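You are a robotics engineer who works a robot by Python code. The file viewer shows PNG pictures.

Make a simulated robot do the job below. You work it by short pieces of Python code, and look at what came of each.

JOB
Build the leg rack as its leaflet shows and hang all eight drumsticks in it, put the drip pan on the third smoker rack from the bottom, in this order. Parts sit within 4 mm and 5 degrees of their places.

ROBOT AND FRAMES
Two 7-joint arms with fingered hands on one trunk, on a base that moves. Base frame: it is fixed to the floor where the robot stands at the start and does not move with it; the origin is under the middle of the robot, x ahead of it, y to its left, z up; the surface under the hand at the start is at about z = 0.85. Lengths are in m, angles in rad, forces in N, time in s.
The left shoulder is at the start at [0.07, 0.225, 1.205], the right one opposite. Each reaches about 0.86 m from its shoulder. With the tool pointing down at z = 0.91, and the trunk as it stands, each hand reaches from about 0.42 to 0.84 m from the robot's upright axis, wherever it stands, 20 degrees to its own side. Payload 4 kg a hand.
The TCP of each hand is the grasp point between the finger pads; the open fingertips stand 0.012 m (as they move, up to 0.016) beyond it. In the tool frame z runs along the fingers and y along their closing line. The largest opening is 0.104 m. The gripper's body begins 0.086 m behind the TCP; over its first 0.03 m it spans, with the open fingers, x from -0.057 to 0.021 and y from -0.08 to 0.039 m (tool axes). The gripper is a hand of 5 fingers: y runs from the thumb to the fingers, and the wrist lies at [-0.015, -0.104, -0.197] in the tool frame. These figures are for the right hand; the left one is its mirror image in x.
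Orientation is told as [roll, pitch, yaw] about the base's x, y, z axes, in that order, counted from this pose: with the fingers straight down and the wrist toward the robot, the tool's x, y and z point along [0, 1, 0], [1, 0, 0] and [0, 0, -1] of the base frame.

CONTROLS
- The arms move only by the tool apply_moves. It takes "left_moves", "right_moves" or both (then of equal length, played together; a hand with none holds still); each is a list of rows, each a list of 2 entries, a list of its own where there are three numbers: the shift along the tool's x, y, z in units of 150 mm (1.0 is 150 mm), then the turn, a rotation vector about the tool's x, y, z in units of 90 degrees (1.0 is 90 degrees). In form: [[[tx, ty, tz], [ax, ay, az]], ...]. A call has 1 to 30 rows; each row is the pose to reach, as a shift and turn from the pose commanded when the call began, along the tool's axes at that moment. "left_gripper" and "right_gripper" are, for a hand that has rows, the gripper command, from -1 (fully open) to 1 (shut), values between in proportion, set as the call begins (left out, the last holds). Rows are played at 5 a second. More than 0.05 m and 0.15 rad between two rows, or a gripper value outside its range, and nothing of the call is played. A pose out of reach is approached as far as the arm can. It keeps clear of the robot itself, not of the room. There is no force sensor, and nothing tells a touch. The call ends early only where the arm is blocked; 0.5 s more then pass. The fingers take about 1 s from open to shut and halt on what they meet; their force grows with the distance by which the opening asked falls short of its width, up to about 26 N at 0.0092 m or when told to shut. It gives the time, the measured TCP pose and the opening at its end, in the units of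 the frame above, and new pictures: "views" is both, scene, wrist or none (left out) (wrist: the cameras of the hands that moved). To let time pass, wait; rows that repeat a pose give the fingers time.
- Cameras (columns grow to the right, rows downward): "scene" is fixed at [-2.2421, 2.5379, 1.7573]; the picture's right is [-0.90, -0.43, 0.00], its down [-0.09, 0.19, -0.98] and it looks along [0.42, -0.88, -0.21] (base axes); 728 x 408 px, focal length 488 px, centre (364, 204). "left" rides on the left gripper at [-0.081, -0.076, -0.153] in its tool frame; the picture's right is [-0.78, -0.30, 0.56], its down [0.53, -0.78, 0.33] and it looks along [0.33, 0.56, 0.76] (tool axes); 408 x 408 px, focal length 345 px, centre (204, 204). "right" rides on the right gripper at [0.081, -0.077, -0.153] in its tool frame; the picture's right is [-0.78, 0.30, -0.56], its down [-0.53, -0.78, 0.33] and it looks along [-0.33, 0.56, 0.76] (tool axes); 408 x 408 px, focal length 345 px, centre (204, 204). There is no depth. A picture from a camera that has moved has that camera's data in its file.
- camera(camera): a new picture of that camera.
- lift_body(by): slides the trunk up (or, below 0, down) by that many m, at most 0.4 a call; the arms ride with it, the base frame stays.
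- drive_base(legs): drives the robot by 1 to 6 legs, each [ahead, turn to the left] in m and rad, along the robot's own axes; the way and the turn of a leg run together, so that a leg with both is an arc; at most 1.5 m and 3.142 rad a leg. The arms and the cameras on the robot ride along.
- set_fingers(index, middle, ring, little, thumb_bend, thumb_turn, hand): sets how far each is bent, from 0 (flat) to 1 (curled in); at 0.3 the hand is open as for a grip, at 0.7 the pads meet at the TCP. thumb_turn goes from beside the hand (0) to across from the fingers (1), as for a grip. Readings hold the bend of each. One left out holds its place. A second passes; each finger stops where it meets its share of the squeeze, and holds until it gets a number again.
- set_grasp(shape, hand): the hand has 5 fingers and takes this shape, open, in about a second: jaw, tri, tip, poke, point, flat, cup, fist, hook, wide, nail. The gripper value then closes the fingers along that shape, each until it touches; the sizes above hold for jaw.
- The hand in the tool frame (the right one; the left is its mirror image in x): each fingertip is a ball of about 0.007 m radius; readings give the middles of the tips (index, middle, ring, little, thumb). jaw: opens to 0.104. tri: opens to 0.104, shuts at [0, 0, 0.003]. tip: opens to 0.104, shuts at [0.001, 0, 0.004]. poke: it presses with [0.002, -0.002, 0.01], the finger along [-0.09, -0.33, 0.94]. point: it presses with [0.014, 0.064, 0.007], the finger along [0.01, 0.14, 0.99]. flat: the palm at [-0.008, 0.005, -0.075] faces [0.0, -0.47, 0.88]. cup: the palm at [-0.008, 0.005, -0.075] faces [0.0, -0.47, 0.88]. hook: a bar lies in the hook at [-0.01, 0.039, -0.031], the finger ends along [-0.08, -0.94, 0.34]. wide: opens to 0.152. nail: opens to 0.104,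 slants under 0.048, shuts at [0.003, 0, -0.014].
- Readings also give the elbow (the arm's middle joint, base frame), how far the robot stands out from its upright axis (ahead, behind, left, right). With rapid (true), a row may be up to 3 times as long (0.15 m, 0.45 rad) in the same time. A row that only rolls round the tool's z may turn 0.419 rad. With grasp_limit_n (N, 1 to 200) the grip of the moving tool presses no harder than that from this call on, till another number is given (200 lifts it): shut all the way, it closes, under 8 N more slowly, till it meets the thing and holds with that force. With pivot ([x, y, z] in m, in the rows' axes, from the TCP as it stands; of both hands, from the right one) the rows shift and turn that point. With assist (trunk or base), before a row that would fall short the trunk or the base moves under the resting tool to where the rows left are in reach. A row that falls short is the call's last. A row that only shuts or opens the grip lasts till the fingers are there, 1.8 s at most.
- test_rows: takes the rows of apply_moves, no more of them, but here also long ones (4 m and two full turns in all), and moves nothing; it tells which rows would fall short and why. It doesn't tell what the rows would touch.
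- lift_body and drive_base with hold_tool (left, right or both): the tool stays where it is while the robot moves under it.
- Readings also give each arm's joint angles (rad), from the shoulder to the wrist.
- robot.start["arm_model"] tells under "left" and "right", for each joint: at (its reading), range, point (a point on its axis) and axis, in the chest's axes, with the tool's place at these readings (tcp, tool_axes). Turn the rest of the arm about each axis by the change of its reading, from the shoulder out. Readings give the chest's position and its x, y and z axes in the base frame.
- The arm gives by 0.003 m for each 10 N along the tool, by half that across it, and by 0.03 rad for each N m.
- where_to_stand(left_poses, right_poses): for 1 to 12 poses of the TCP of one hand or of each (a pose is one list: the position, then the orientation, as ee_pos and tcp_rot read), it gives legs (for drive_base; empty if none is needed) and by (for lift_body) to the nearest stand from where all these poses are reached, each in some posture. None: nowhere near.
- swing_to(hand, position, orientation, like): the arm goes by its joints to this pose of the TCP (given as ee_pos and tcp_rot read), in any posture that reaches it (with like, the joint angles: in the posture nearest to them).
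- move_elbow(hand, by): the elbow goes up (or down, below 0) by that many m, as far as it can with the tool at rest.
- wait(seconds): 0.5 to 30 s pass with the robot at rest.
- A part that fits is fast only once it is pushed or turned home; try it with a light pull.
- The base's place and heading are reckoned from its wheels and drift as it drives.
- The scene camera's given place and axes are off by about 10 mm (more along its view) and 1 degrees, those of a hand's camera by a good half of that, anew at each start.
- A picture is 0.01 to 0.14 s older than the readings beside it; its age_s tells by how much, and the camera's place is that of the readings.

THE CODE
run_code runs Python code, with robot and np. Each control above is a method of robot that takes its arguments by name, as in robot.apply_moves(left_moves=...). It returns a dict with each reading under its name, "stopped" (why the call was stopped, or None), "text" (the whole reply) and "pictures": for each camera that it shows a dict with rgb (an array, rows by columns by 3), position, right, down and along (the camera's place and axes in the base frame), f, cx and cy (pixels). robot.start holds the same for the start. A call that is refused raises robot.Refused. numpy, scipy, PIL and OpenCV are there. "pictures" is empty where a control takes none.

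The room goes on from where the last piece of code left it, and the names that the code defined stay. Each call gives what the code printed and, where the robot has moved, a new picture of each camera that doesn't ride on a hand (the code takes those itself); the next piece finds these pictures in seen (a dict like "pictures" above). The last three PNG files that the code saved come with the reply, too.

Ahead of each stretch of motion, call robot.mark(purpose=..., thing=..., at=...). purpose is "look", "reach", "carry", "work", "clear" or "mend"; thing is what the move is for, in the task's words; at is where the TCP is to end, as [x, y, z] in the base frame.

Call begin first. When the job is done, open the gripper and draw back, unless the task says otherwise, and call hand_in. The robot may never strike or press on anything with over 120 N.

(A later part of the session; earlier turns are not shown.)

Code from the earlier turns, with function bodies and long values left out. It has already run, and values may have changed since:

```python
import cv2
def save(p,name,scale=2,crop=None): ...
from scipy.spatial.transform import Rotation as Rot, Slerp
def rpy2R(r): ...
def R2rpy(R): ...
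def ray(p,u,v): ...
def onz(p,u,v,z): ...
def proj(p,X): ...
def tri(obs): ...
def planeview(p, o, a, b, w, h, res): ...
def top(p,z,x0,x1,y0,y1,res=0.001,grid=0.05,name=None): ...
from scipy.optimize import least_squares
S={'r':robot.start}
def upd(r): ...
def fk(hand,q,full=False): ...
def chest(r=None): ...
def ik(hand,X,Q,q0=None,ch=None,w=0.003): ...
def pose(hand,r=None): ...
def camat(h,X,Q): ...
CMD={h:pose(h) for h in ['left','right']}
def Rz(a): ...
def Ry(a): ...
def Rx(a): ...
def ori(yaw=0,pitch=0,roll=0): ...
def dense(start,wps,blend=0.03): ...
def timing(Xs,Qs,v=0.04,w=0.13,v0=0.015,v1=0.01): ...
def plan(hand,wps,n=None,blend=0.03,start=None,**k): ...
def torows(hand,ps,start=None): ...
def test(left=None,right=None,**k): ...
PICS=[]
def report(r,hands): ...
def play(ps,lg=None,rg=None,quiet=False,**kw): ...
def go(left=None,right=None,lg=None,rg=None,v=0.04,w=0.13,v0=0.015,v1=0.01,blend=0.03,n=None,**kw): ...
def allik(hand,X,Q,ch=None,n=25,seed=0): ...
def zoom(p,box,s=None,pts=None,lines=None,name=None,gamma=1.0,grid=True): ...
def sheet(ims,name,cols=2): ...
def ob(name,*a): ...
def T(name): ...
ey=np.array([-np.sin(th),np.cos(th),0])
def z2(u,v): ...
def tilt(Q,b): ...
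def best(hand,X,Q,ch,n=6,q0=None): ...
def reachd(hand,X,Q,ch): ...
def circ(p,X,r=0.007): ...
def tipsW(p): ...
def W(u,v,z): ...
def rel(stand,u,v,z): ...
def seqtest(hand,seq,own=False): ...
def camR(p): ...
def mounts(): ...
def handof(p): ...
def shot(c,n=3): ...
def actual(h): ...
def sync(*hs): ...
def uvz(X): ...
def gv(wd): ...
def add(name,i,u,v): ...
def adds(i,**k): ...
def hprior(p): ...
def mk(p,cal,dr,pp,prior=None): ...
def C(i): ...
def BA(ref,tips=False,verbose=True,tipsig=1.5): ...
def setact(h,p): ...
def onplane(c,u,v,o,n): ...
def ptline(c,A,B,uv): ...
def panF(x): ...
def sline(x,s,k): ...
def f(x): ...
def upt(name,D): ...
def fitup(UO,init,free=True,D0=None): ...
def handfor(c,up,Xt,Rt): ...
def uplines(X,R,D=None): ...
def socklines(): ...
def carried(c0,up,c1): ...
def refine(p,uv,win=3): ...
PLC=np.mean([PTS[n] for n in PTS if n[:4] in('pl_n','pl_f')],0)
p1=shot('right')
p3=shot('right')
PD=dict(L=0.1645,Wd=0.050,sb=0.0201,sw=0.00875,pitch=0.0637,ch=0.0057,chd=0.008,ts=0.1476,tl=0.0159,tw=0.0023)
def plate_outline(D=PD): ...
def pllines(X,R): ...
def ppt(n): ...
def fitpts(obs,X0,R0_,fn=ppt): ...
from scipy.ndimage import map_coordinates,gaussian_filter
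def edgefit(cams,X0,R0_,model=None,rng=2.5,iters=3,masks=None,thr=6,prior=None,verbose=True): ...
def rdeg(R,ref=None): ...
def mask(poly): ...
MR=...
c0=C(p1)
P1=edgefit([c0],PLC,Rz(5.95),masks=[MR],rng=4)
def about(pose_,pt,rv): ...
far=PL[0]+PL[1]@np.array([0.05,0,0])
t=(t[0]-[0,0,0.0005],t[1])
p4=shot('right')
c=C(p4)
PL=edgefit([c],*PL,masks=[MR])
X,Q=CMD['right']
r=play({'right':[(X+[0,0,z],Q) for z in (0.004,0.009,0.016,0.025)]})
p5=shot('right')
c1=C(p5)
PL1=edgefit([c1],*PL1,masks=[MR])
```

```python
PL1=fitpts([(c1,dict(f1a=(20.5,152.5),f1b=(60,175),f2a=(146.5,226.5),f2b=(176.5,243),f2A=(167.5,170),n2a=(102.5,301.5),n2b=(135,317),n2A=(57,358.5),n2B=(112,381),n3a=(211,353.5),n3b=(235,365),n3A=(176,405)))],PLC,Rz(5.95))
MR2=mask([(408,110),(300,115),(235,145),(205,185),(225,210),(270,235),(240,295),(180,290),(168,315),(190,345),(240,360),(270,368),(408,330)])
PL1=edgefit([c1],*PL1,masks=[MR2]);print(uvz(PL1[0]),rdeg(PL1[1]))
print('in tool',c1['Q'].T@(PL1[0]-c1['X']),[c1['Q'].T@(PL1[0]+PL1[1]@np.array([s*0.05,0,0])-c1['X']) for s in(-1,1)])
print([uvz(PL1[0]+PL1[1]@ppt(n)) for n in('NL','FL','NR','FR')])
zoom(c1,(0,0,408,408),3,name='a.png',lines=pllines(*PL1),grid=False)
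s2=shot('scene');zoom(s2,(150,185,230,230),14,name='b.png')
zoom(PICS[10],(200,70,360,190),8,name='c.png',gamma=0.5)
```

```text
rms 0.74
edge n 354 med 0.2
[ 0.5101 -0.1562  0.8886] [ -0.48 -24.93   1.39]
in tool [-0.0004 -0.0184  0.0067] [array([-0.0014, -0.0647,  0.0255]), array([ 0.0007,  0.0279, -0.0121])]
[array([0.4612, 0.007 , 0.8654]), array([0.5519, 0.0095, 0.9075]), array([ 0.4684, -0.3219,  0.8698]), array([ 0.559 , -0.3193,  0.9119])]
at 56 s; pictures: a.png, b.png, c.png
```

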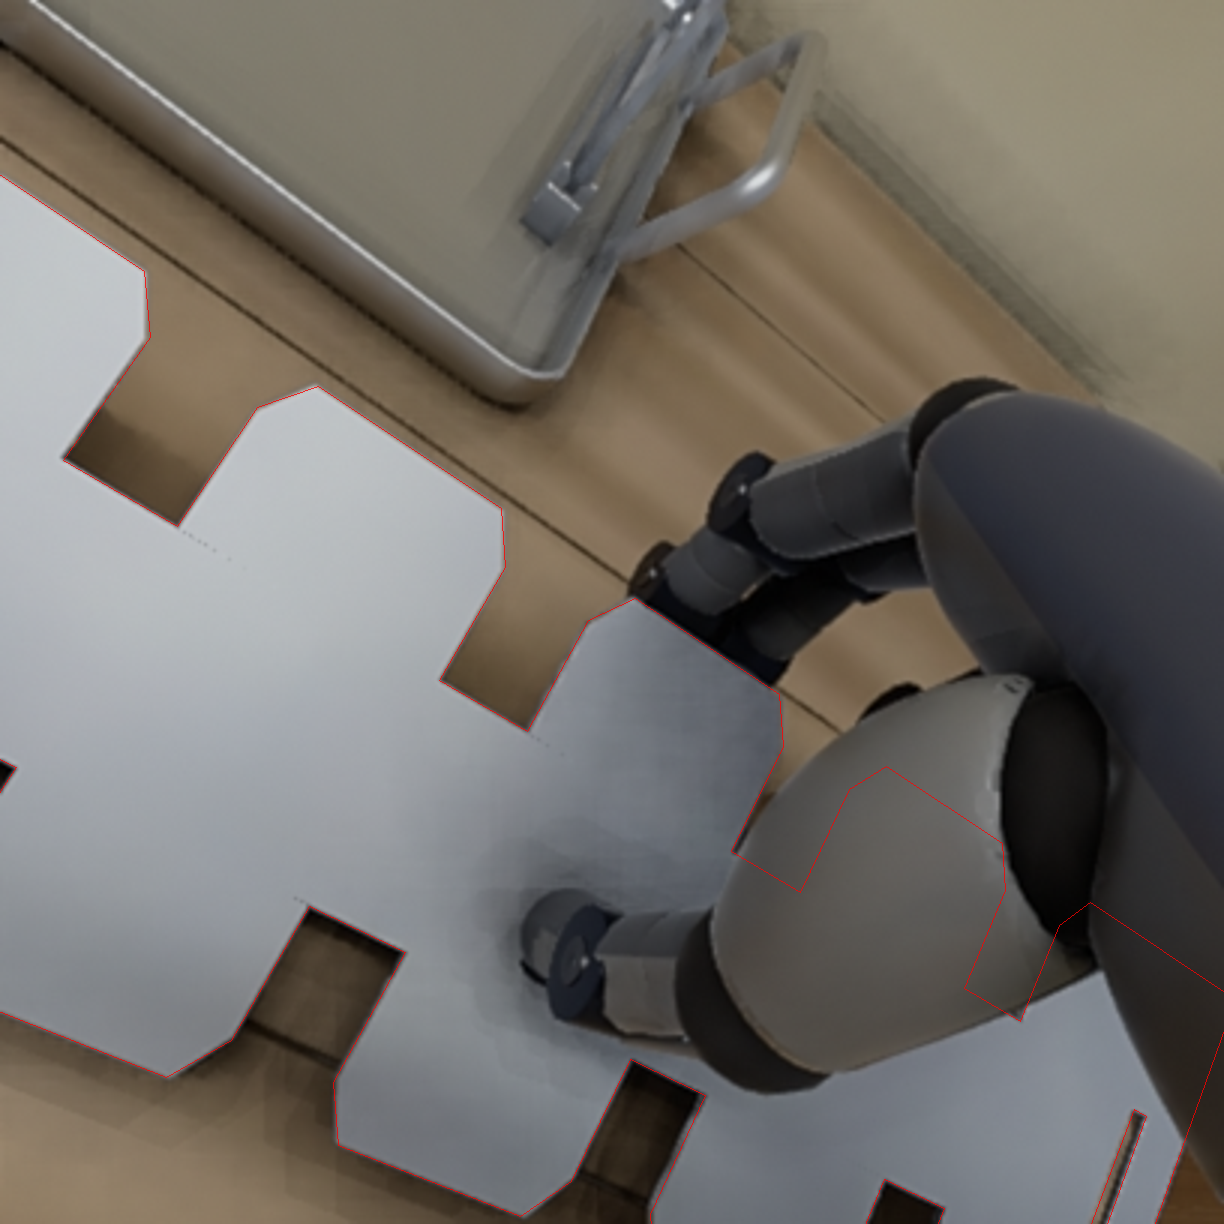

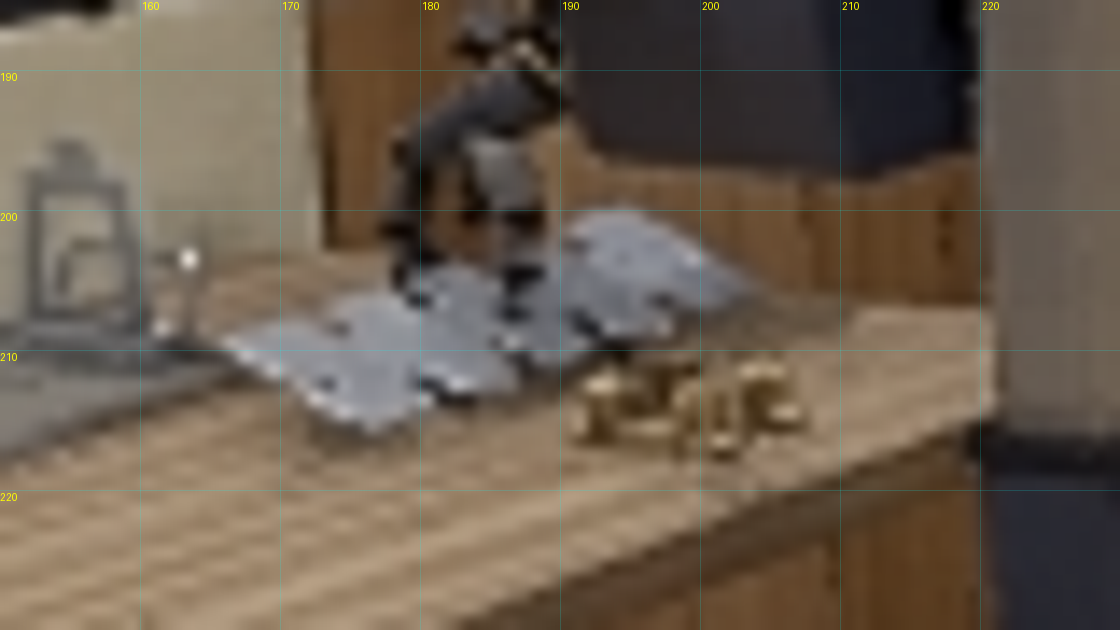

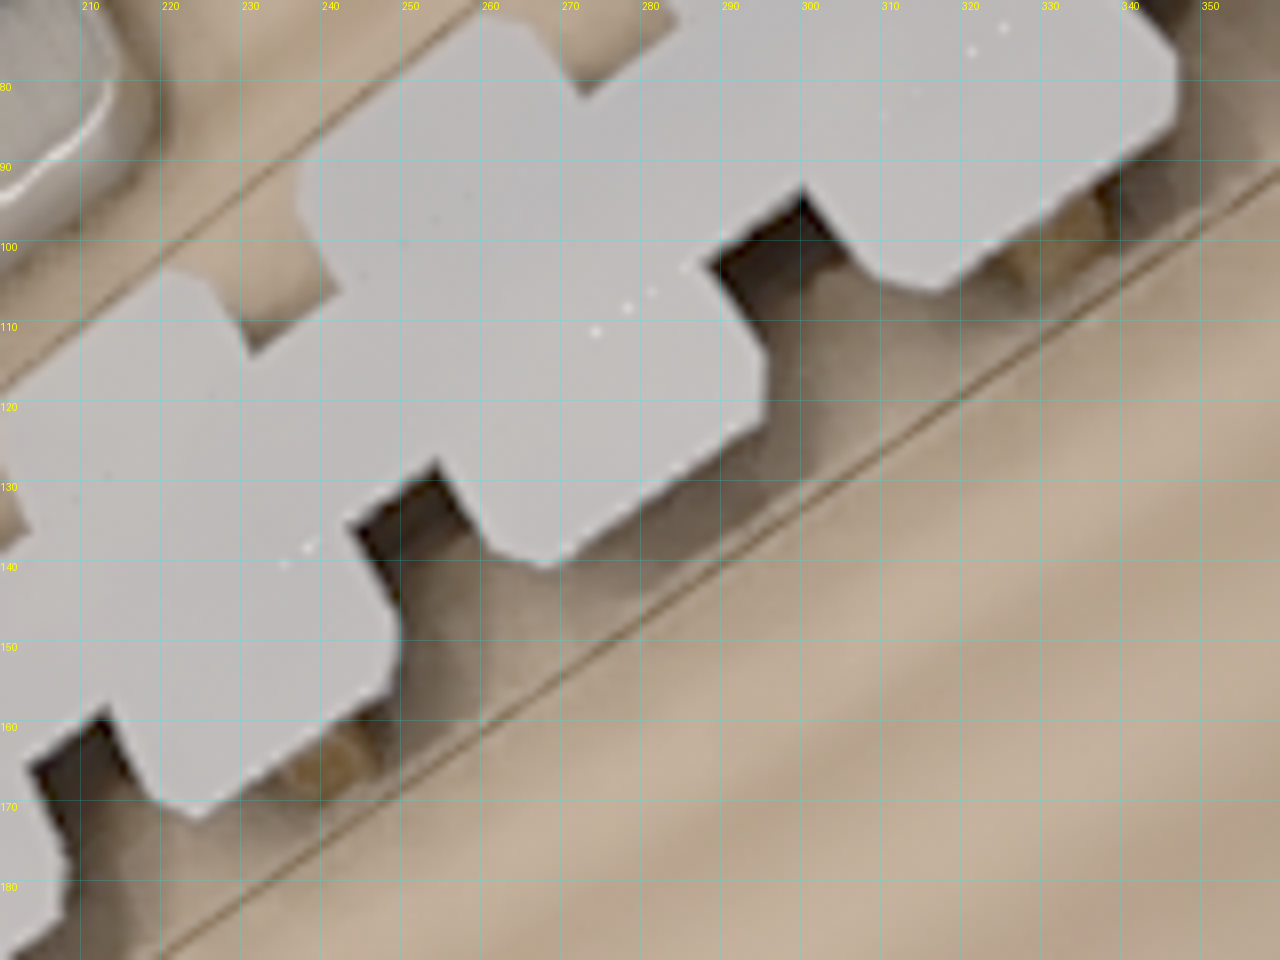

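```python
robot.mark(purpose='mend',thing='top plate',at=W(0.534,-0.156,0.877).tolist())
CMD['right']=(c1['X'],c1['Q'])
piv=W(0.482,-0.156,0.872)
ps=[about(CMD['right'],piv,ey*np.radians(a)) for a in (3,8,13,18,21.5,23)]
print(robot.test_rows(right_moves=torows('right',ps))['text'][:100])
r=play({'right':ps},grasp_limit_n=4);print(r['right_fingertips'])
p=shot('right');c=C(p);PL2=edgefit([c],*carried(c1,PL1,c),masks=[MR2],rng=5,iters=5);print(uvz(PL2[0]),rdeg(PL2[1]))
zoom(c,(0,0,408,408),2,name='a.png',lines=pllines(*PL2),grid=False)
```

```text
every row is in reach
right fingertips at the last pose, as now bent (base frame): [[0.569, -0.089, 
right t=57.5 [ 0.5478 -0.0998  0.8758] err mm [ 0.8  1.1 -0.5] deg [0.  0.  0.1] w 0.0221 q [ 1.72  0.77 -2.17  2.09 -2.07  1.04 -1.64] elb [ 0.47 -0.38  1.25]
[[0.0087, 0.0151, 0.0041], [-0.0085, 0.0096, 0.0029], [-0.0251, -0.0054, -0.0632], [-0.0369, -0.0057, -0.0685], [-0.0003, -0.0249, 0.0037]]
edge n 146 med 0.35
[ 0.5142 -0.1556  0.8785] [-0.06 -4.81  2.41]
at 57 s; pictures: scene, a.png
```

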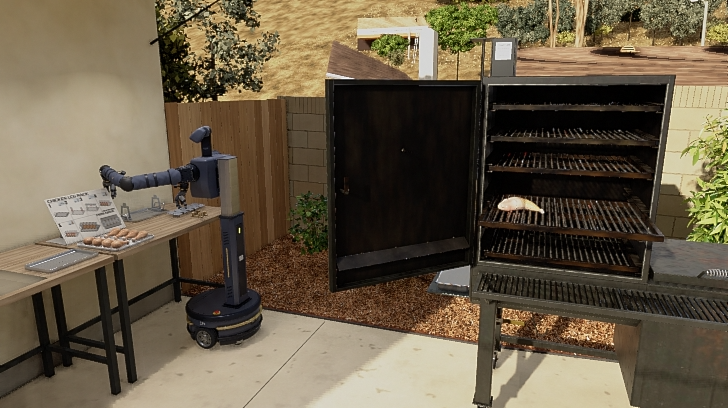

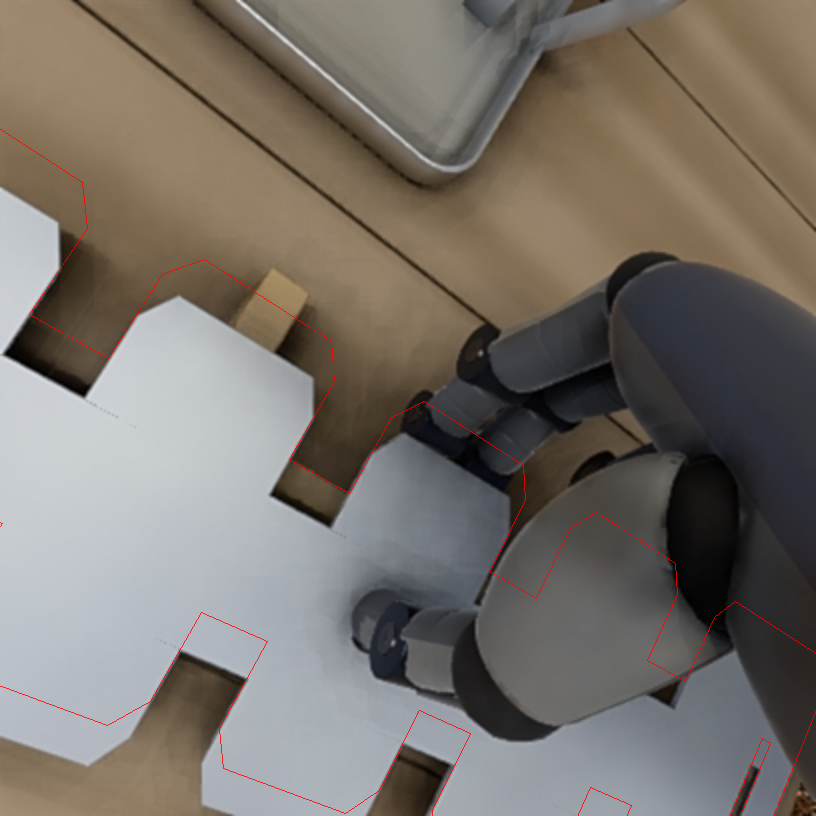

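```python
PL2=fitpts([(c,dict(f1a=(1.5,177),f1b=(43,198),f2a=(135,247.5),f2b=(166,263.5),f2A=(157,189),n2a=(90,325.5),n2b=(123.5,339.5),n2A=(44,382.5),n2B=(101,402.5),n3a=(202,371.5),n3b=(225.5,382)))],PLC,Rz(5.95))
PL2=edgefit([c],*PL2,masks=[MR2]);print(uvz(PL2[0]),rdeg(PL2[1]));print([uvz(PL2[0]+PL2[1]@ppt(n)) for n in('NL','FL','NR','FR')])
print('support far end',uvz(onz(c,136.5,133.7,0.872)),uvz(onz(c,154,145,0.872)))
print('support near foot',uvz(onz(C(10),238.5,171,0.854)),uvz(onz(C(10),246.5,166,0.854)),uvz(onz(C(10),329.5,107,0.854)),uvz(onz(C(10),339,100,0.854)))
print([uvz(c['X']+c['Q']@np.array(t)) for t in S['r']['right_fingertips']])
```

```text
rms 0.61
edge n 298 med 0.2
[ 0.5047 -0.1562  0.877 ] [-0.21 -5.46  2.67]
[array([0.4474, 0.0057, 0.8713]), array([0.5468, 0.0104, 0.8808]), array([ 0.4626, -0.3229,  0.8733]), array([ 0.5621, -0.3182,  0.8828])]
support far end [ 0.5724 -0.0867  0.872 ] [ 0.573  -0.0971  0.872 ]
support near foot [ 0.483  -0.0856  0.854 ] [ 0.4822 -0.0977  0.854 ] [ 0.4831 -0.214   0.854 ] [ 0.4835 -0.2261  0.854 ]
[array([ 0.5478, -0.1467,  0.8676]), array([ 0.5432, -0.164 ,  0.8706]), array([ 0.552 , -0.1805,  0.9378]), array([ 0.5536, -0.1923,  0.9429]), array([ 0.5105, -0.1559,  0.8818])]
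at 57 s; pictures: none, as the robot has not moved
```

```python
X,Q=CMD['right']
r=play({'right':[(X+W(0.001,0,0.001),Q),(X+W(0.003,0,0.003),Q),(X+W(0.005,0,0.004),Q),(X+W(0.007,0,0.005),Q)]},rg=gv(0.062),quiet=True);print(r['right_fingertips'])
QP2=ori(5.8+2.6)
G=W(0.5055,-0.188,0.870)
r=go(None,[(X+W(0.008,0,0.045),Q),(G+[0,0,0.05],QP2)],v=0.025,blend=0.015)
r=upd(robot.set_grasp(shape='tip',hand='right'));print(r['right_fingertips'],r['right_bend'])
p=shot('right');c=C(p)
PL3=edgefit([c],W(0.505,-0.1562,0.875),Rz(5.8+2.67),masks=[MR],rng=6,iters=6);PL3=edgefit([c],*PL3,masks=[MR]);print(uvz(PL3[0]),rdeg(PL3[1]),uvz(c['X']))
zoom(c,(0,0,408,408),2,name='a.png',lines=pllines(*PL3),grid=False)
```

```text
[[0.0091, 0.0381, 0.004], [-0.0093, 0.0377, 0.0041], [-0.025, -0.0069, -0.0539], [-0.0362, -0.0078, -0.0618], [0.0005, -0.0394, 0.0034]]
right t=60.5 [ 0.5209 -0.1332  0.9195] err mm [-1.   2.8 -0.5] deg [ 0.2 -0.4 -0.1] w 0.0602 q [ 1.68  1.05 -2.16  2.47 -2.63  1.21 -1.46] elb [ 0.4  -0.45  1.23]
[[-0.0007, 0.0537, 0.0038], [-0.0092, -0.0039, -0.0463], [-0.025, -0.0069, -0.0539], [-0.0362, -0.0078, -0.0618], [0.0, -0.0588, 0.002]] [0.32, 0.92, 0.95, 0.96, 0.33, 0.98]
edge n 274 med 0.17
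edge n 272 med 0.17
[ 0.5052 -0.1557  0.8758] [-0.13  0.08  2.59] [ 0.5066 -0.187   0.9182]
at 61 s; pictures: scene, a.png
```

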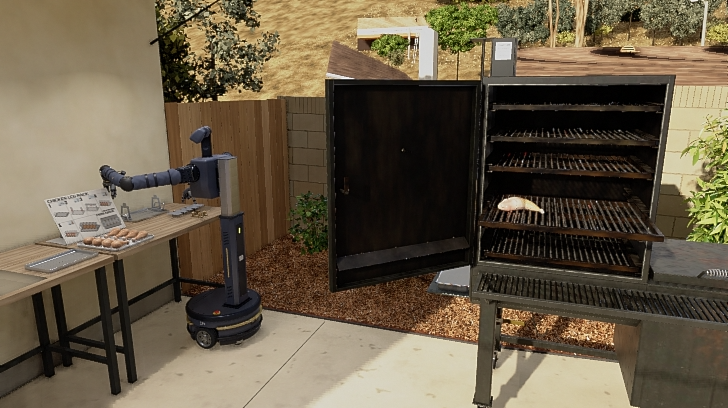

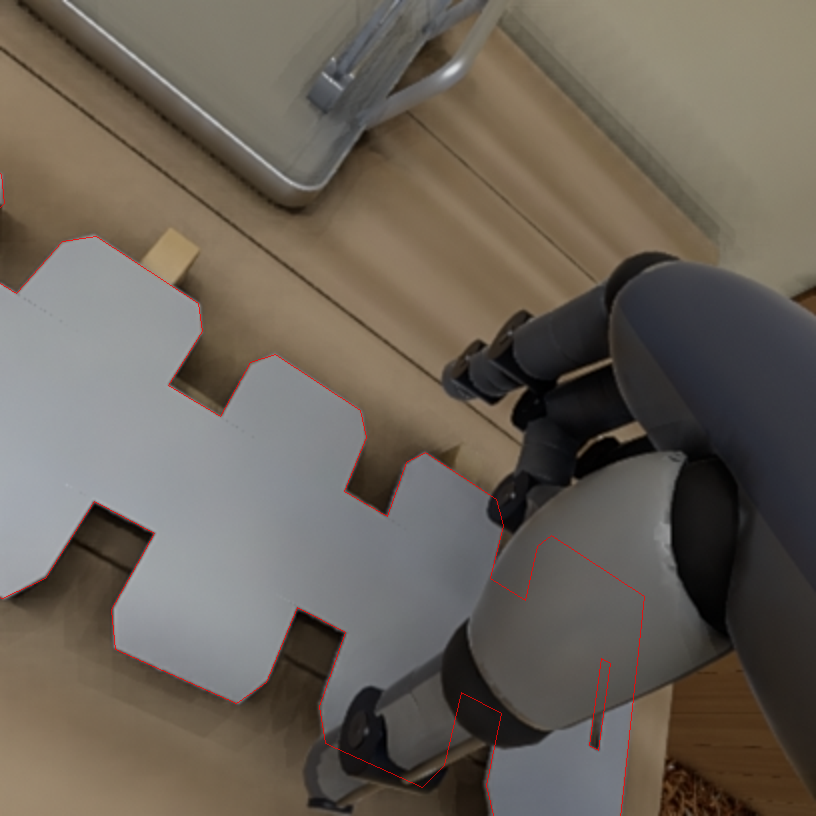

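```python
robot.mark(purpose='reach',thing='top plate',at=G.tolist())
r=upd(robot.set_fingers(index=0.41,thumb_bend=0.43,little=0.68,hand='right'));print(r['right_fingertips'],r['right_bend'])
```

```text
[[0.0074, 0.058, 0.0032], [-0.0098, -0.0039, -0.0465], [-0.025, -0.0069, -0.0539], [-0.0361, -0.0078, -0.0599], [0.0006, -0.0606, 0.0006]] [0.31, 0.93, 0.95, 0.94, 0.35, 0.98]
at 63 s; pictures: scene
```

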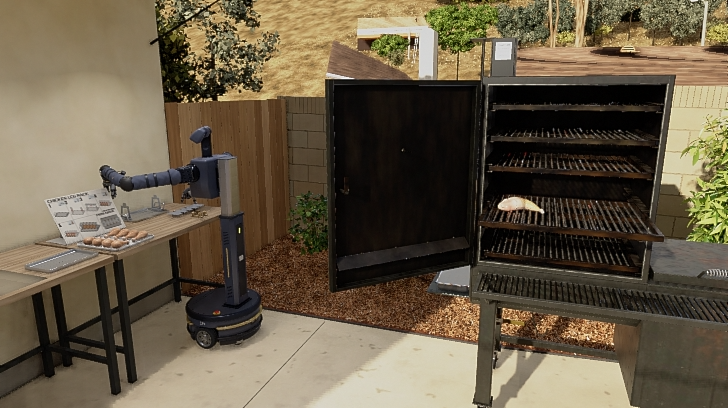

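```python
print(r['text'][:300])
CMD['right']=(c['X'],CMD['right'][1])
G=W(0.5066,-0.1878,0.8705)
r=go(None,[(G+[0,0,0.022],QP2)],rg=gv(0.078),grasp_limit_n=10,v=0.012,n=4);print(r['right_fingertips'],r['right_bend'])
p=shot('right');c=C(p);PL3=edgefit([c],*PL3,masks=[MR]);print(uvz(PL3[0]),rdeg(PL3[1]),uvz(c['X']))
for t in r['right_fingertips']:print('in plate frame',PL3[1].T@(c['X']+c['Q']@np.array(t)-PL3[0]))
```

```text
time_s: 62.7
left_ee_pos: [0.7004, 0.3598, 1.0441]
left_tcp_rot: [0.001, 0.001, -0.74]
left_gripper_width: 0.0412
left_shape: tri
left_bend: [0.54, 0.55, 0.95, 0.96, 0.54, 1.0]
left_fingertips: [[-0.0092, 0.0271, 0.0047], [0.0073, 0.0273, 0.003], [0.0248, -0.0067, -0.0563], [0.0372, -0.0084, -0.0621
right t=64.0 [ 0.5218 -0.1343  0.8923] err mm [-1.2  1.3 -0.2] deg [ 0.2 -0.1 -0.1] w 0.0763 q [ 1.57  1.04 -2.14  2.43 -2.73  1.2  -1.44] elb [ 0.4  -0.45  1.2 ]
[[-0.0003, 0.0446, 0.0043], [-0.009, -0.0042, -0.0488], [-0.0258, -0.0076, -0.0557], [-0.0362, -0.0089, -0.0609], [0.0003, -0.0445, 0.0034]] [0.4, 0.93, 0.95, 0.96, 0.41, 1.0]
edge n 309 med 0.2
[ 0.5054 -0.1557  0.8754] [-0.13  0.11  2.63] [ 0.5058 -0.1876  0.8922]
in plate frame [ 0.0436 -0.0324  0.0127]
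in plate frame [-0.0055 -0.0412  0.0655]
in plate frame [-0.009  -0.058   0.0723]
in plate frame [-0.0104 -0.0684  0.0774]
in plate frame [-0.0455 -0.0315  0.0131]
at 64 s; pictures: scene
```

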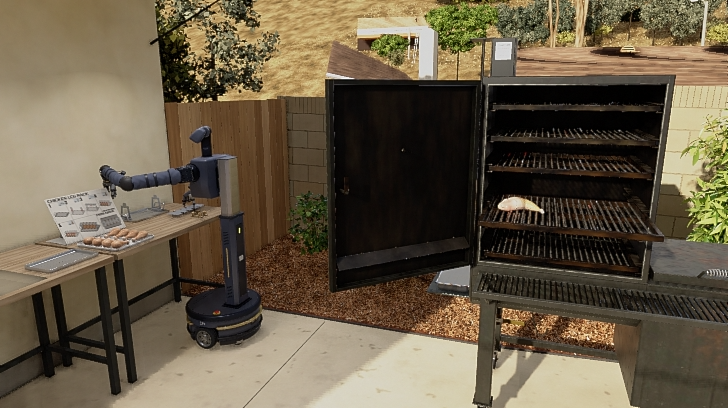

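```python
X,Q=CMD['right']
r=go(None,[(X+W(0.001,0,-0.0215),Q)],v=0.008)
r=go(None,[CMD['right']],rg=gv(0.026),grasp_limit_n=10);print(r['right_fingertips'],r['right_bend'])
p=shot('right');c=C(p)
MR3=mask([(408,110),(300,115),(235,145),(205,185),(190,230),(230,255),(232,285),(175,290),(165,315),(185,345),(240,360),(270,368),(408,330)])
PL4=edgefit([c],*PL3,masks=[MR3],rng=5,iters=5);PL4=edgefit([c],*PL4,masks=[MR3]);print(uvz(PL4[0]),rdeg(PL4[1]),uvz(c['X']))
for t in r['right_fingertips']:print('in plate frame',PL4[1].T@(c['X']+c['Q']@np.array(t)-PL4[0]))
zoom(c,(0,0,408,408),3,name='a.png',lines=pllines(*PL4),grid=False)
```

```text
right t=64.9 [ 0.5212 -0.1353  0.8718] err mm [-2.8  0.2  0.8] deg [ 0.2 -0.1 -0.1] w 0.0782 q [ 1.51  1.02 -2.16  2.39 -2.79  1.18 -1.42] elb [ 0.41 -0.45  1.2 ]
right t=67.1 [ 0.5217 -0.1356  0.8715] err mm [-2.3 -0.1  0.5] deg [ 0.2 -0.1 -0.1] w 0.0261 q [ 1.51  1.03 -2.16  2.39 -2.79  1.18 -1.42] elb [ 0.41 -0.45  1.19]
[[-0.0003, 0.0151, 0.0029], [-0.0093, -0.0032, -0.0579], [-0.0239, -0.0065, -0.0651], [-0.036, -0.0065, -0.0699], [-0.0002, -0.0203, 0.002]] [0.64, 1.0, 1.0, 1.0, 0.58, 1.0]
edge n 296 med 0.24
edge n 281 med 0.22
[ 0.5035 -0.1554  0.882 ] [-5.5   0.45  2.61] [ 0.5065 -0.1888  0.8713]
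in plate frame [ 0.0167 -0.0324 -0.0165]
in plate frame [-0.0024 -0.0473  0.0429]
in plate frame [-0.0058 -0.0626  0.0485]
in plate frame [-0.0059 -0.0751  0.0521]
in plate frame [-0.0187 -0.0323 -0.016 ]
at 67 s; pictures: scene, a.png
```

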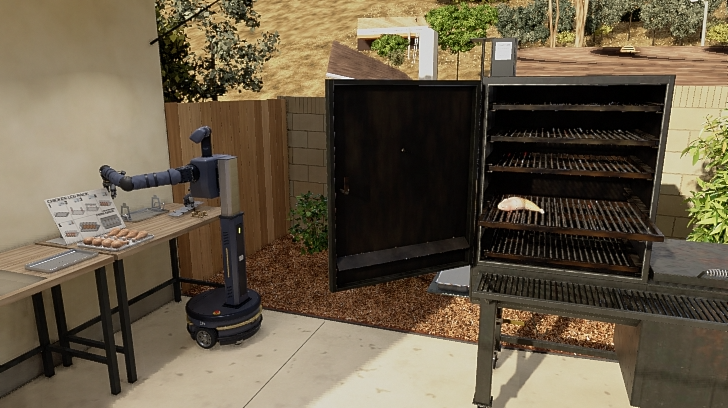

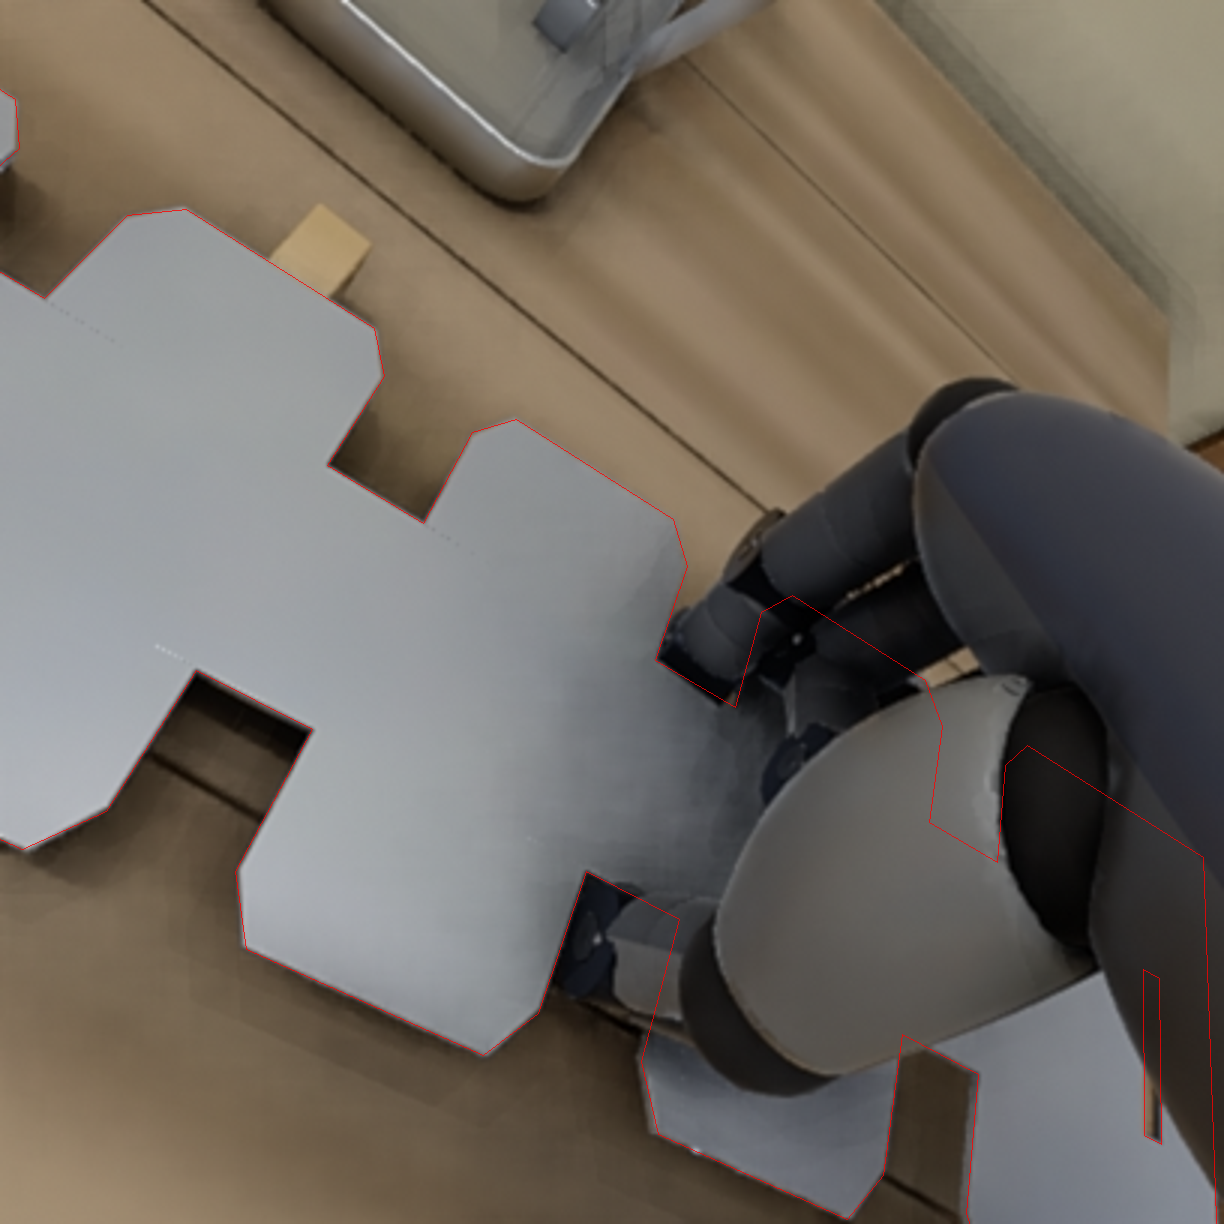

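```python
r=upd(robot.set_fingers(little=0.75,hand='right'));print(r['right_fingertips'],r['right_bend'])
p=shot('right');c=C(p)
PL5=edgefit([c],*PL4,masks=[MR3],rng=6,iters=6);PL5=edgefit([c],*PL5,masks=[MR3]);print(uvz(PL5[0]),rdeg(PL5[1]),uvz(c['X']))
for t in r['right_fingertips']:print('in plate frame',PL5[1].T@(c['X']+c['Q']@np.array(t)-PL5[0]))
zoom(c,(0,0,408,408),2,name='a.png',lines=pllines(*PL5),grid=False)
```

```text
[[-0.0003, 0.0151, 0.0029], [-0.0089, -0.0027, -0.0593], [-0.0254, -0.0042, -0.0649], [-0.0362, -0.0059, -0.066], [0.0002, -0.0227, 0.0021]] [0.63, 1.0, 1.0, 0.99, 0.57, 1.0]
edge n 313 med 0.26
edge n 282 med 0.22
[ 0.5033 -0.1555  0.8818] [-5.35  0.4   2.46] [ 0.5065 -0.1889  0.8713]
in plate frame [ 0.017  -0.0324 -0.0162]
in plate frame [-0.0016 -0.047   0.0446]
in plate frame [-0.0031 -0.064   0.0486]
in plate frame [-0.0048 -0.0748  0.0486]
in plate frame [-0.0208 -0.032  -0.0158]
at 68 s; pictures: scene, a.png
```

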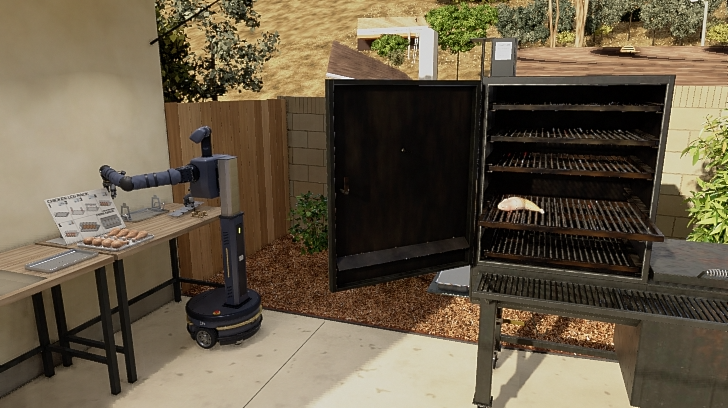

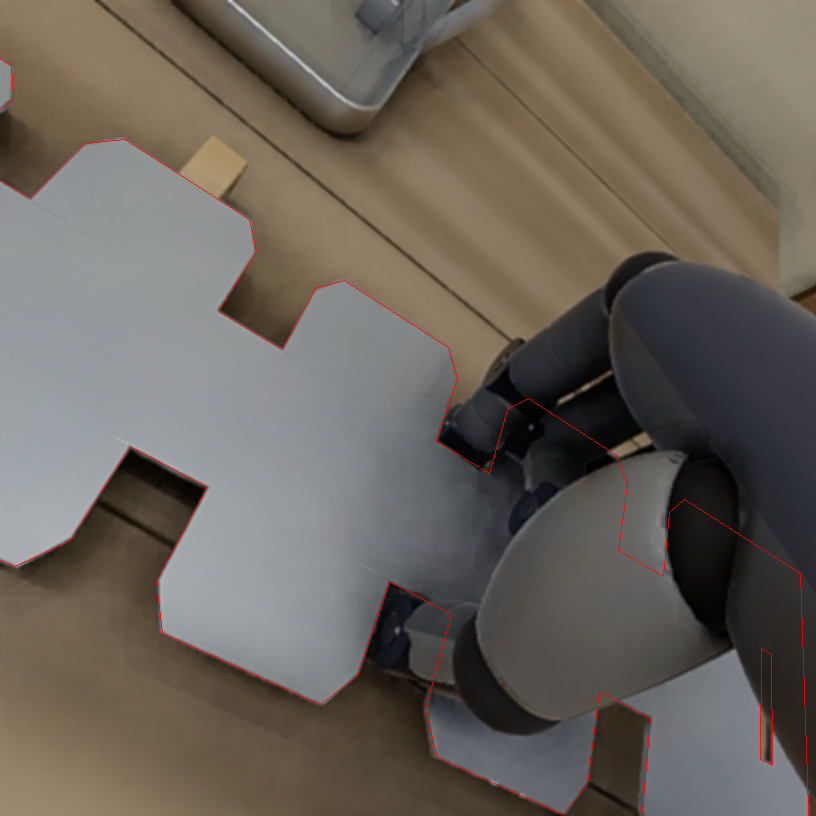

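```python
print(r['text'][-700:])
r=upd(robot.wait(seconds=0.5));print(r['time_s'],r['right_fingertips'],r['right_bend'],r['right_shape'])
```

```text
23]
right_ee_pos: [0.5217, -0.1357, 0.8715]
right_tcp_rot: [0.003, -0.003, 0.145]
right_gripper_width: 0.0229
right_shape: fingers
right_bend: [0.63, 1.0, 1.0, 0.99, 0.57, 1.0]
right_fingertips: [[-0.0003, 0.0151, 0.0029], [-0.0089, -0.0027, -0.0593], [-0.0254, -0.0042, -0.0649], [-0.0362, -0.0059, -0.066], [0.0002, -0.0227, 0.0021]]
right_joint angles: [1.51, 1.026, -2.157, 2.388, -2.793, 1.18, -1.419]
right_elbow: [0.4057, -0.4475, 1.1933]
trunk travel left (down, up): [-0.715, 0.225]
robot x, y, heading: [0.0967, 0.0195, 0.11]
stands out: [0.696, 0.27, 0.542, 0.571]
chest position: [0.1011, 0.0202, 1.2195]
chest axes: [[0.9942, 0.1077, -0.0004], [-0.1077, 0.9942, 0.0], [0.0004, 0.0, 1.0]]
68.6 [[-0.0003, 0.0151, 0.0029], [-0.0089, -0.0027, -0.0593], [-0.0254, -0.0042, -0.0649], [-0.0362, -0.0059, -0.066], [0.0002, -0.0227, 0.0021]] [0.63, 1.0, 1.0, 0.99, 0.57, 1.0] fingers
at 69 s; pictures: scene
```

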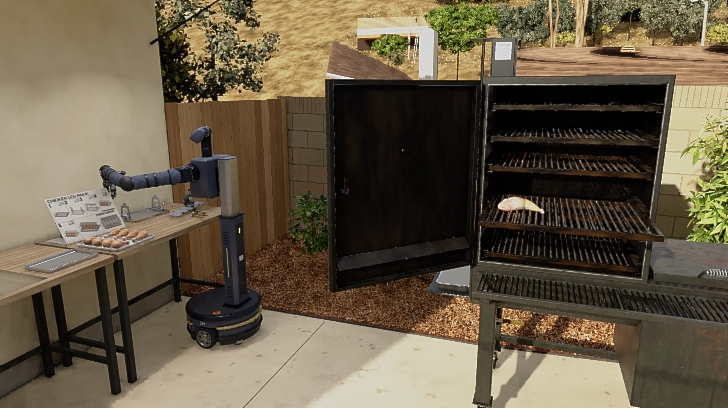

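```python
r=play({'right':[CMD['right']]},grasp_limit_n=200,quiet=True)
r=upd(robot.set_fingers(little=0.75,hand='right'));print(r['right_fingertips'],r['right_bend'])
p=shot('right');c=C(p)
PL5=edgefit([c],*PL5,masks=[MR3],rng=6,iters=6);PL5=edgefit([c],*PL5,masks=[MR3]);print(uvz(PL5[0]),rdeg(PL5[1]),uvz(c['X']))
for t in r['right_fingertips']:print('in plate frame',PL5[1].T@(c['X']+c['Q']@np.array(t)-PL5[0]))
zoom(c,(0,0,408,408),2,name='a.png',lines=pllines(*PL5),grid=False)
```

```text
[[-0.0003, 0.0151, 0.0029], [-0.0089, -0.0027, -0.0593], [-0.0254, -0.0042, -0.0649], [-0.0357, -0.0094, -0.0455], [0.0002, -0.0227, 0.0021]] [0.63, 1.0, 1.0, 0.87, 0.57, 1.0]
edge n 311 med 0.25
edge n 284 med 0.23
[ 0.5033 -0.1555  0.8817] [-5.33  0.42  2.45] [ 0.5064 -0.1889  0.8713]
in plate frame [ 0.0169 -0.0324 -0.0162]
in plate frame [-0.0016 -0.047   0.0446]
in plate frame [-0.0032 -0.0639  0.0486]
in plate frame [-0.0081 -0.0723  0.0282]
in plate frame [-0.0209 -0.032  -0.0159]
at 70 s; pictures: scene, a.png
```

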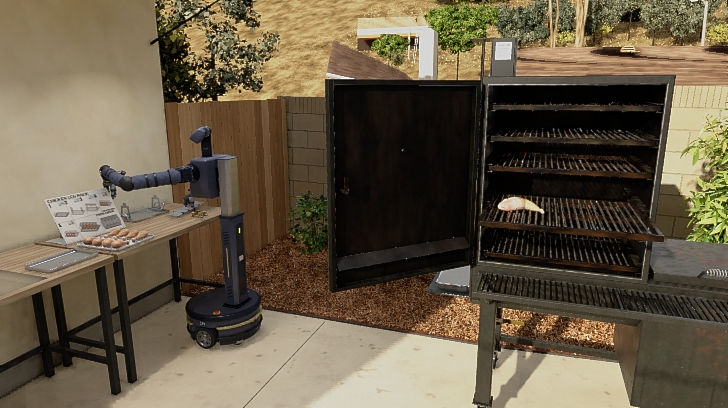

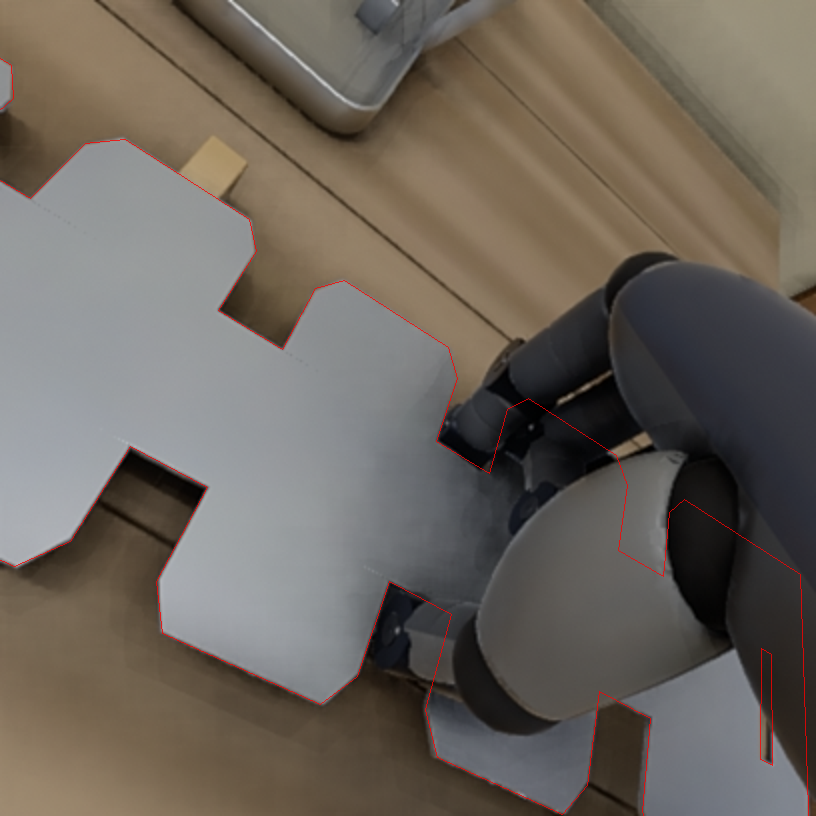

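```python
def plstate(P,m=None,show=True):
    p=shot('right');c=C(p);m=MR3 if m is None else m
    P=edgefit([c],*P,masks=[m],rng=6,iters=6,verbose=False);P=edgefit([c],*P,masks=[m]);print(p['id'],'plate',uvz(P[0]),rdeg(P[1]),'hand',uvz(c['X']))
    print('tips in plate frame',[np.round(P[1].T@(c['X']+c['Q']@np.array(t)-P[0]),4).tolist() for t in S['r']['right_fingertips']])
    if show:zoom(c,(0,0,408,408),2,name='a.png',lines=pllines(*P),grid=False)
    return c,P
r=upd(robot.set_fingers(little=0.74,hand='right'));print(r['right_fingertips'],r['right_bend'])
c,PL5=plstate(PL5)
```

```text
[[-0.0003, 0.0151, 0.0029], [-0.0089, -0.0027, -0.0593], [-0.0254, -0.0042, -0.0649], [-0.035, -0.0076, -0.035], [0.0002, -0.0227, 0.0021]] [0.63, 1.0, 1.0, 0.82, 0.57, 1.0]
edge n 283 med 0.22
46 plate [ 0.5033 -0.1555  0.8817] [-5.33  0.44  2.45] hand [ 0.5064 -0.1889  0.8712]
tips in plate frame [[0.0169, -0.0324, -0.0162], [-0.0017, -0.047, 0.0446], [-0.0032, -0.0639, 0.0486], [-0.0062, -0.0706, 0.0179], [-0.0209, -0.032, -0.0159]]
at 71 s; pictures: scene, a.png
```

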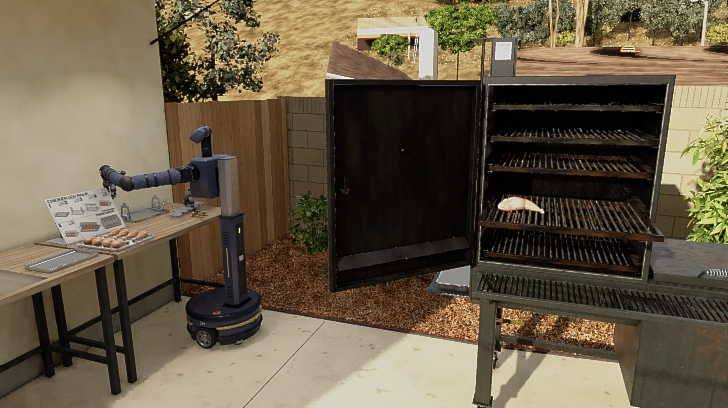

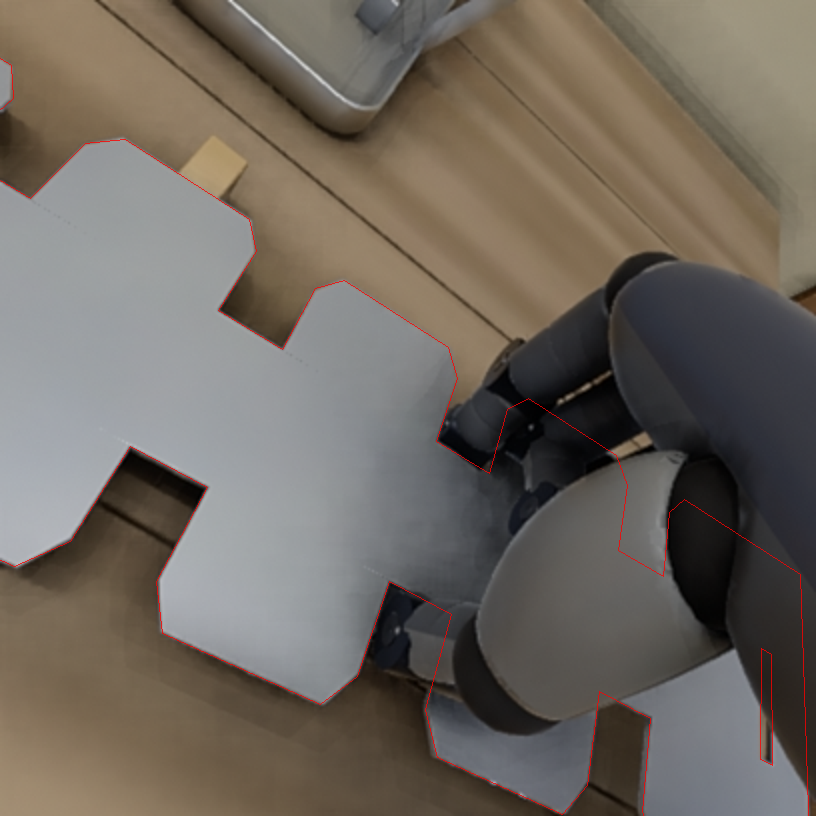

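```python
r=upd(robot.set_fingers(little=0.65,hand='right'));print(r['right_fingertips'],r['right_bend'])
c,PL5=plstate(PL5)
```

```text
[[-0.0006, 0.0159, 0.0029], [-0.0089, -0.0027, -0.0593], [-0.0254, -0.0042, -0.0649], [-0.0384, 0.0061, -0.0193], [0.0002, -0.0227, 0.0021]] [0.62, 1.0, 1.0, 0.73, 0.57, 1.0]
edge n 291 med 0.21
47 plate [ 0.504  -0.1569  0.8805] [-3.33 -2.46  4.01] hand [ 0.5069 -0.1896  0.8711]
tips in plate frame [[0.0159, -0.0331, -0.015], [-0.0006, -0.0447, 0.0473], [-0.0024, -0.0614, 0.052], [0.0058, -0.0719, 0.0053], [-0.0226, -0.0313, -0.0126]]
at 72 s; pictures: scene, a.png
```

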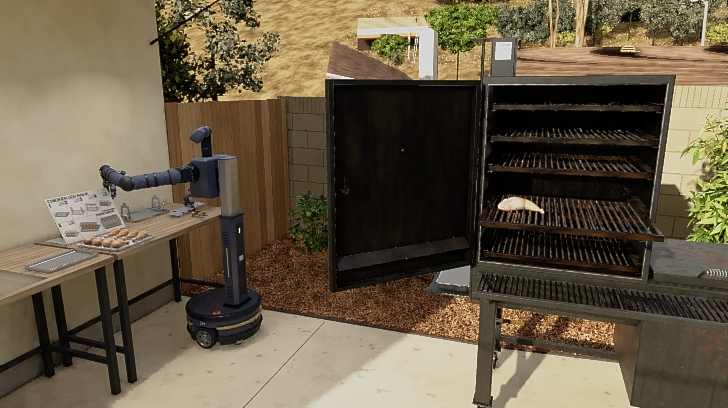

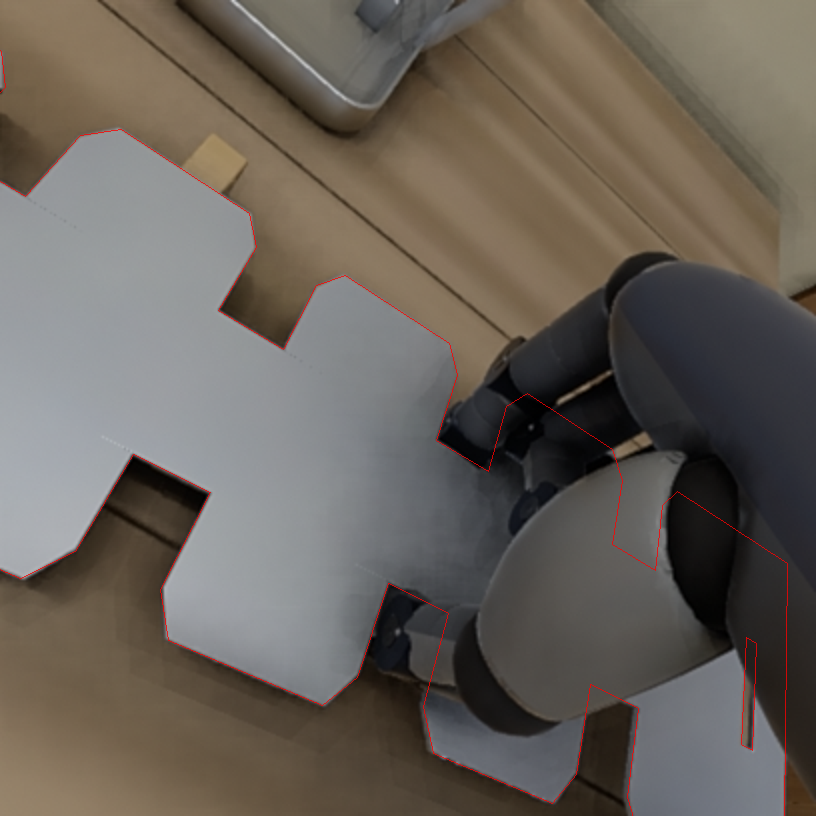

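```python
r=upd(robot.set_fingers(index=0.65,thumb_bend=0.64,hand='right'));print(r['right_fingertips'],r['right_bend'])
c,PL5=plstate(PL5)
```

```text
[[0.0088, 0.014, 0.004], [-0.0089, -0.0027, -0.0593], [-0.0254, -0.0042, -0.0649], [-0.0405, 0.0127, -0.0136], [-0.0005, -0.0247, 0.0049]] [0.64, 1.0, 1.0, 0.7, 0.63, 1.0]
edge n 65 med 0.75
48 plate [ 0.505  -0.1558  0.8843] [-1.76  7.86  6.43] hand [ 0.5064 -0.1889  0.873 ]
tips in plate frame [[0.0143, -0.025, -0.014], [-0.0123, -0.0426, 0.0458], [-0.0157, -0.0591, 0.0507], [0.0071, -0.0744, 0.0018], [-0.0245, -0.0314, -0.0205]]
at 74 s; pictures: scene, a.png
```

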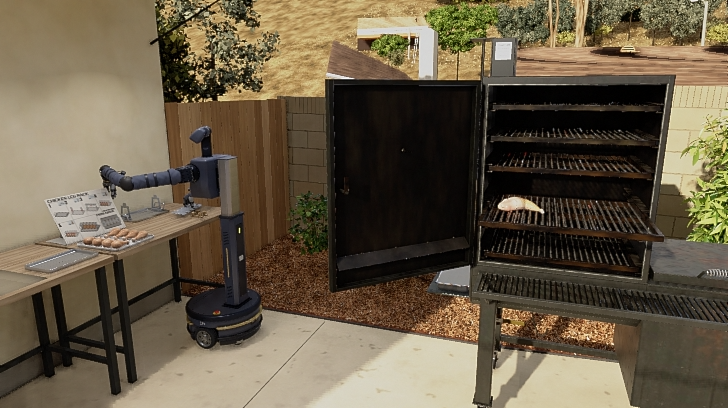

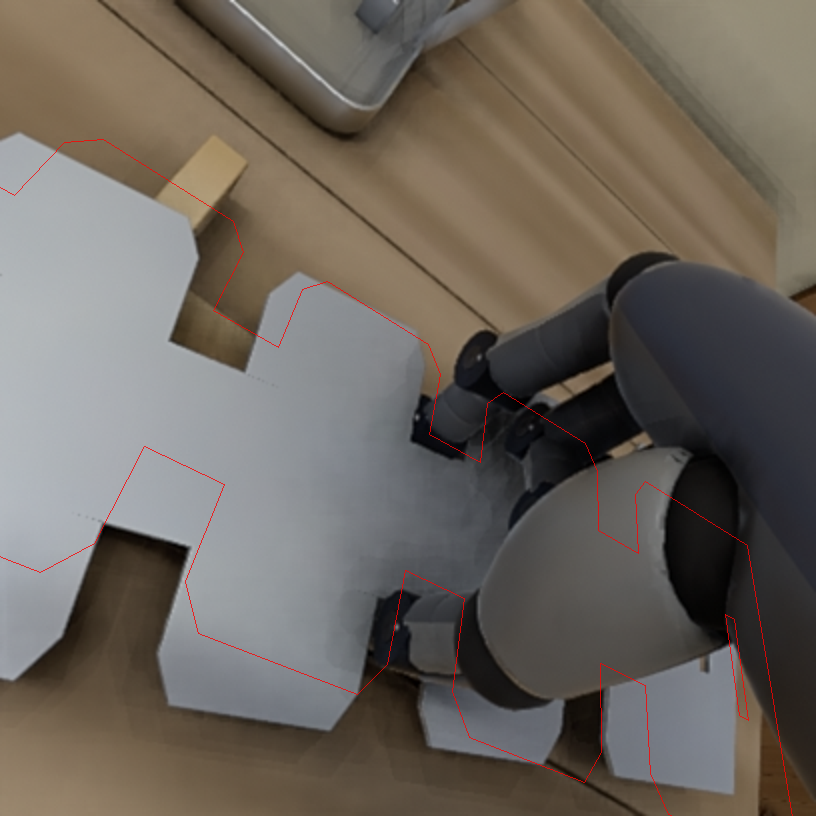

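```python
PL6=fitpts([(c,dict(f2a=(84.5,171),f2b=(123.5,186.5),f2A=(94,108),f2B=(149,135.5),n2a=(52,261.5),n2b=(95.5,274),n2B=(84.5,352.5),n3A=(165.5,365.5),NR=(367.5,397),n4B=(307.5,388)))],*PL5)
MR4=mask([(408,110),(300,115),(228,160),(200,195),(202,225),(232,240),(228,290),(183,292),(180,335),(205,345),(240,355),(270,358),(408,300)])
PL6=edgefit([c],*PL6,masks=[MR4]);print(uvz(PL6[0]),rdeg(PL6[1]));print([uvz(PL6[0]+PL6[1]@ppt(n)) for n in('NL','FL','NR','FR')])
print('tips in plate frame',[np.round(PL6[1].T@(c['X']+c['Q']@np.array(t)-PL6[0]),4).tolist() for t in S['r']['right_fingertips']])
zoom(c,(0,0,408,408),3,name='a.png',lines=pllines(*PL6),grid=False)
```

```text
rms 0.7
edge n 304 med 0.18
[ 0.4956 -0.154   0.8814] [ 1.54 -7.68 15.19]
[array([ 0.4046, -0.0083,  0.8761]), array([0.5002, 0.0177, 0.8896]), array([ 0.4911, -0.3257,  0.8732]), array([ 0.5867, -0.2997,  0.8867])]
tips in plate frame [[0.015, -0.0312, -0.0143], [0.0035, -0.044, 0.0513], [-0.0008, -0.0596, 0.0578], [0.0053, -0.0788, 0.0054], [-0.0246, -0.0317, -0.0098]]
at 74 s; pictures: a.png
```

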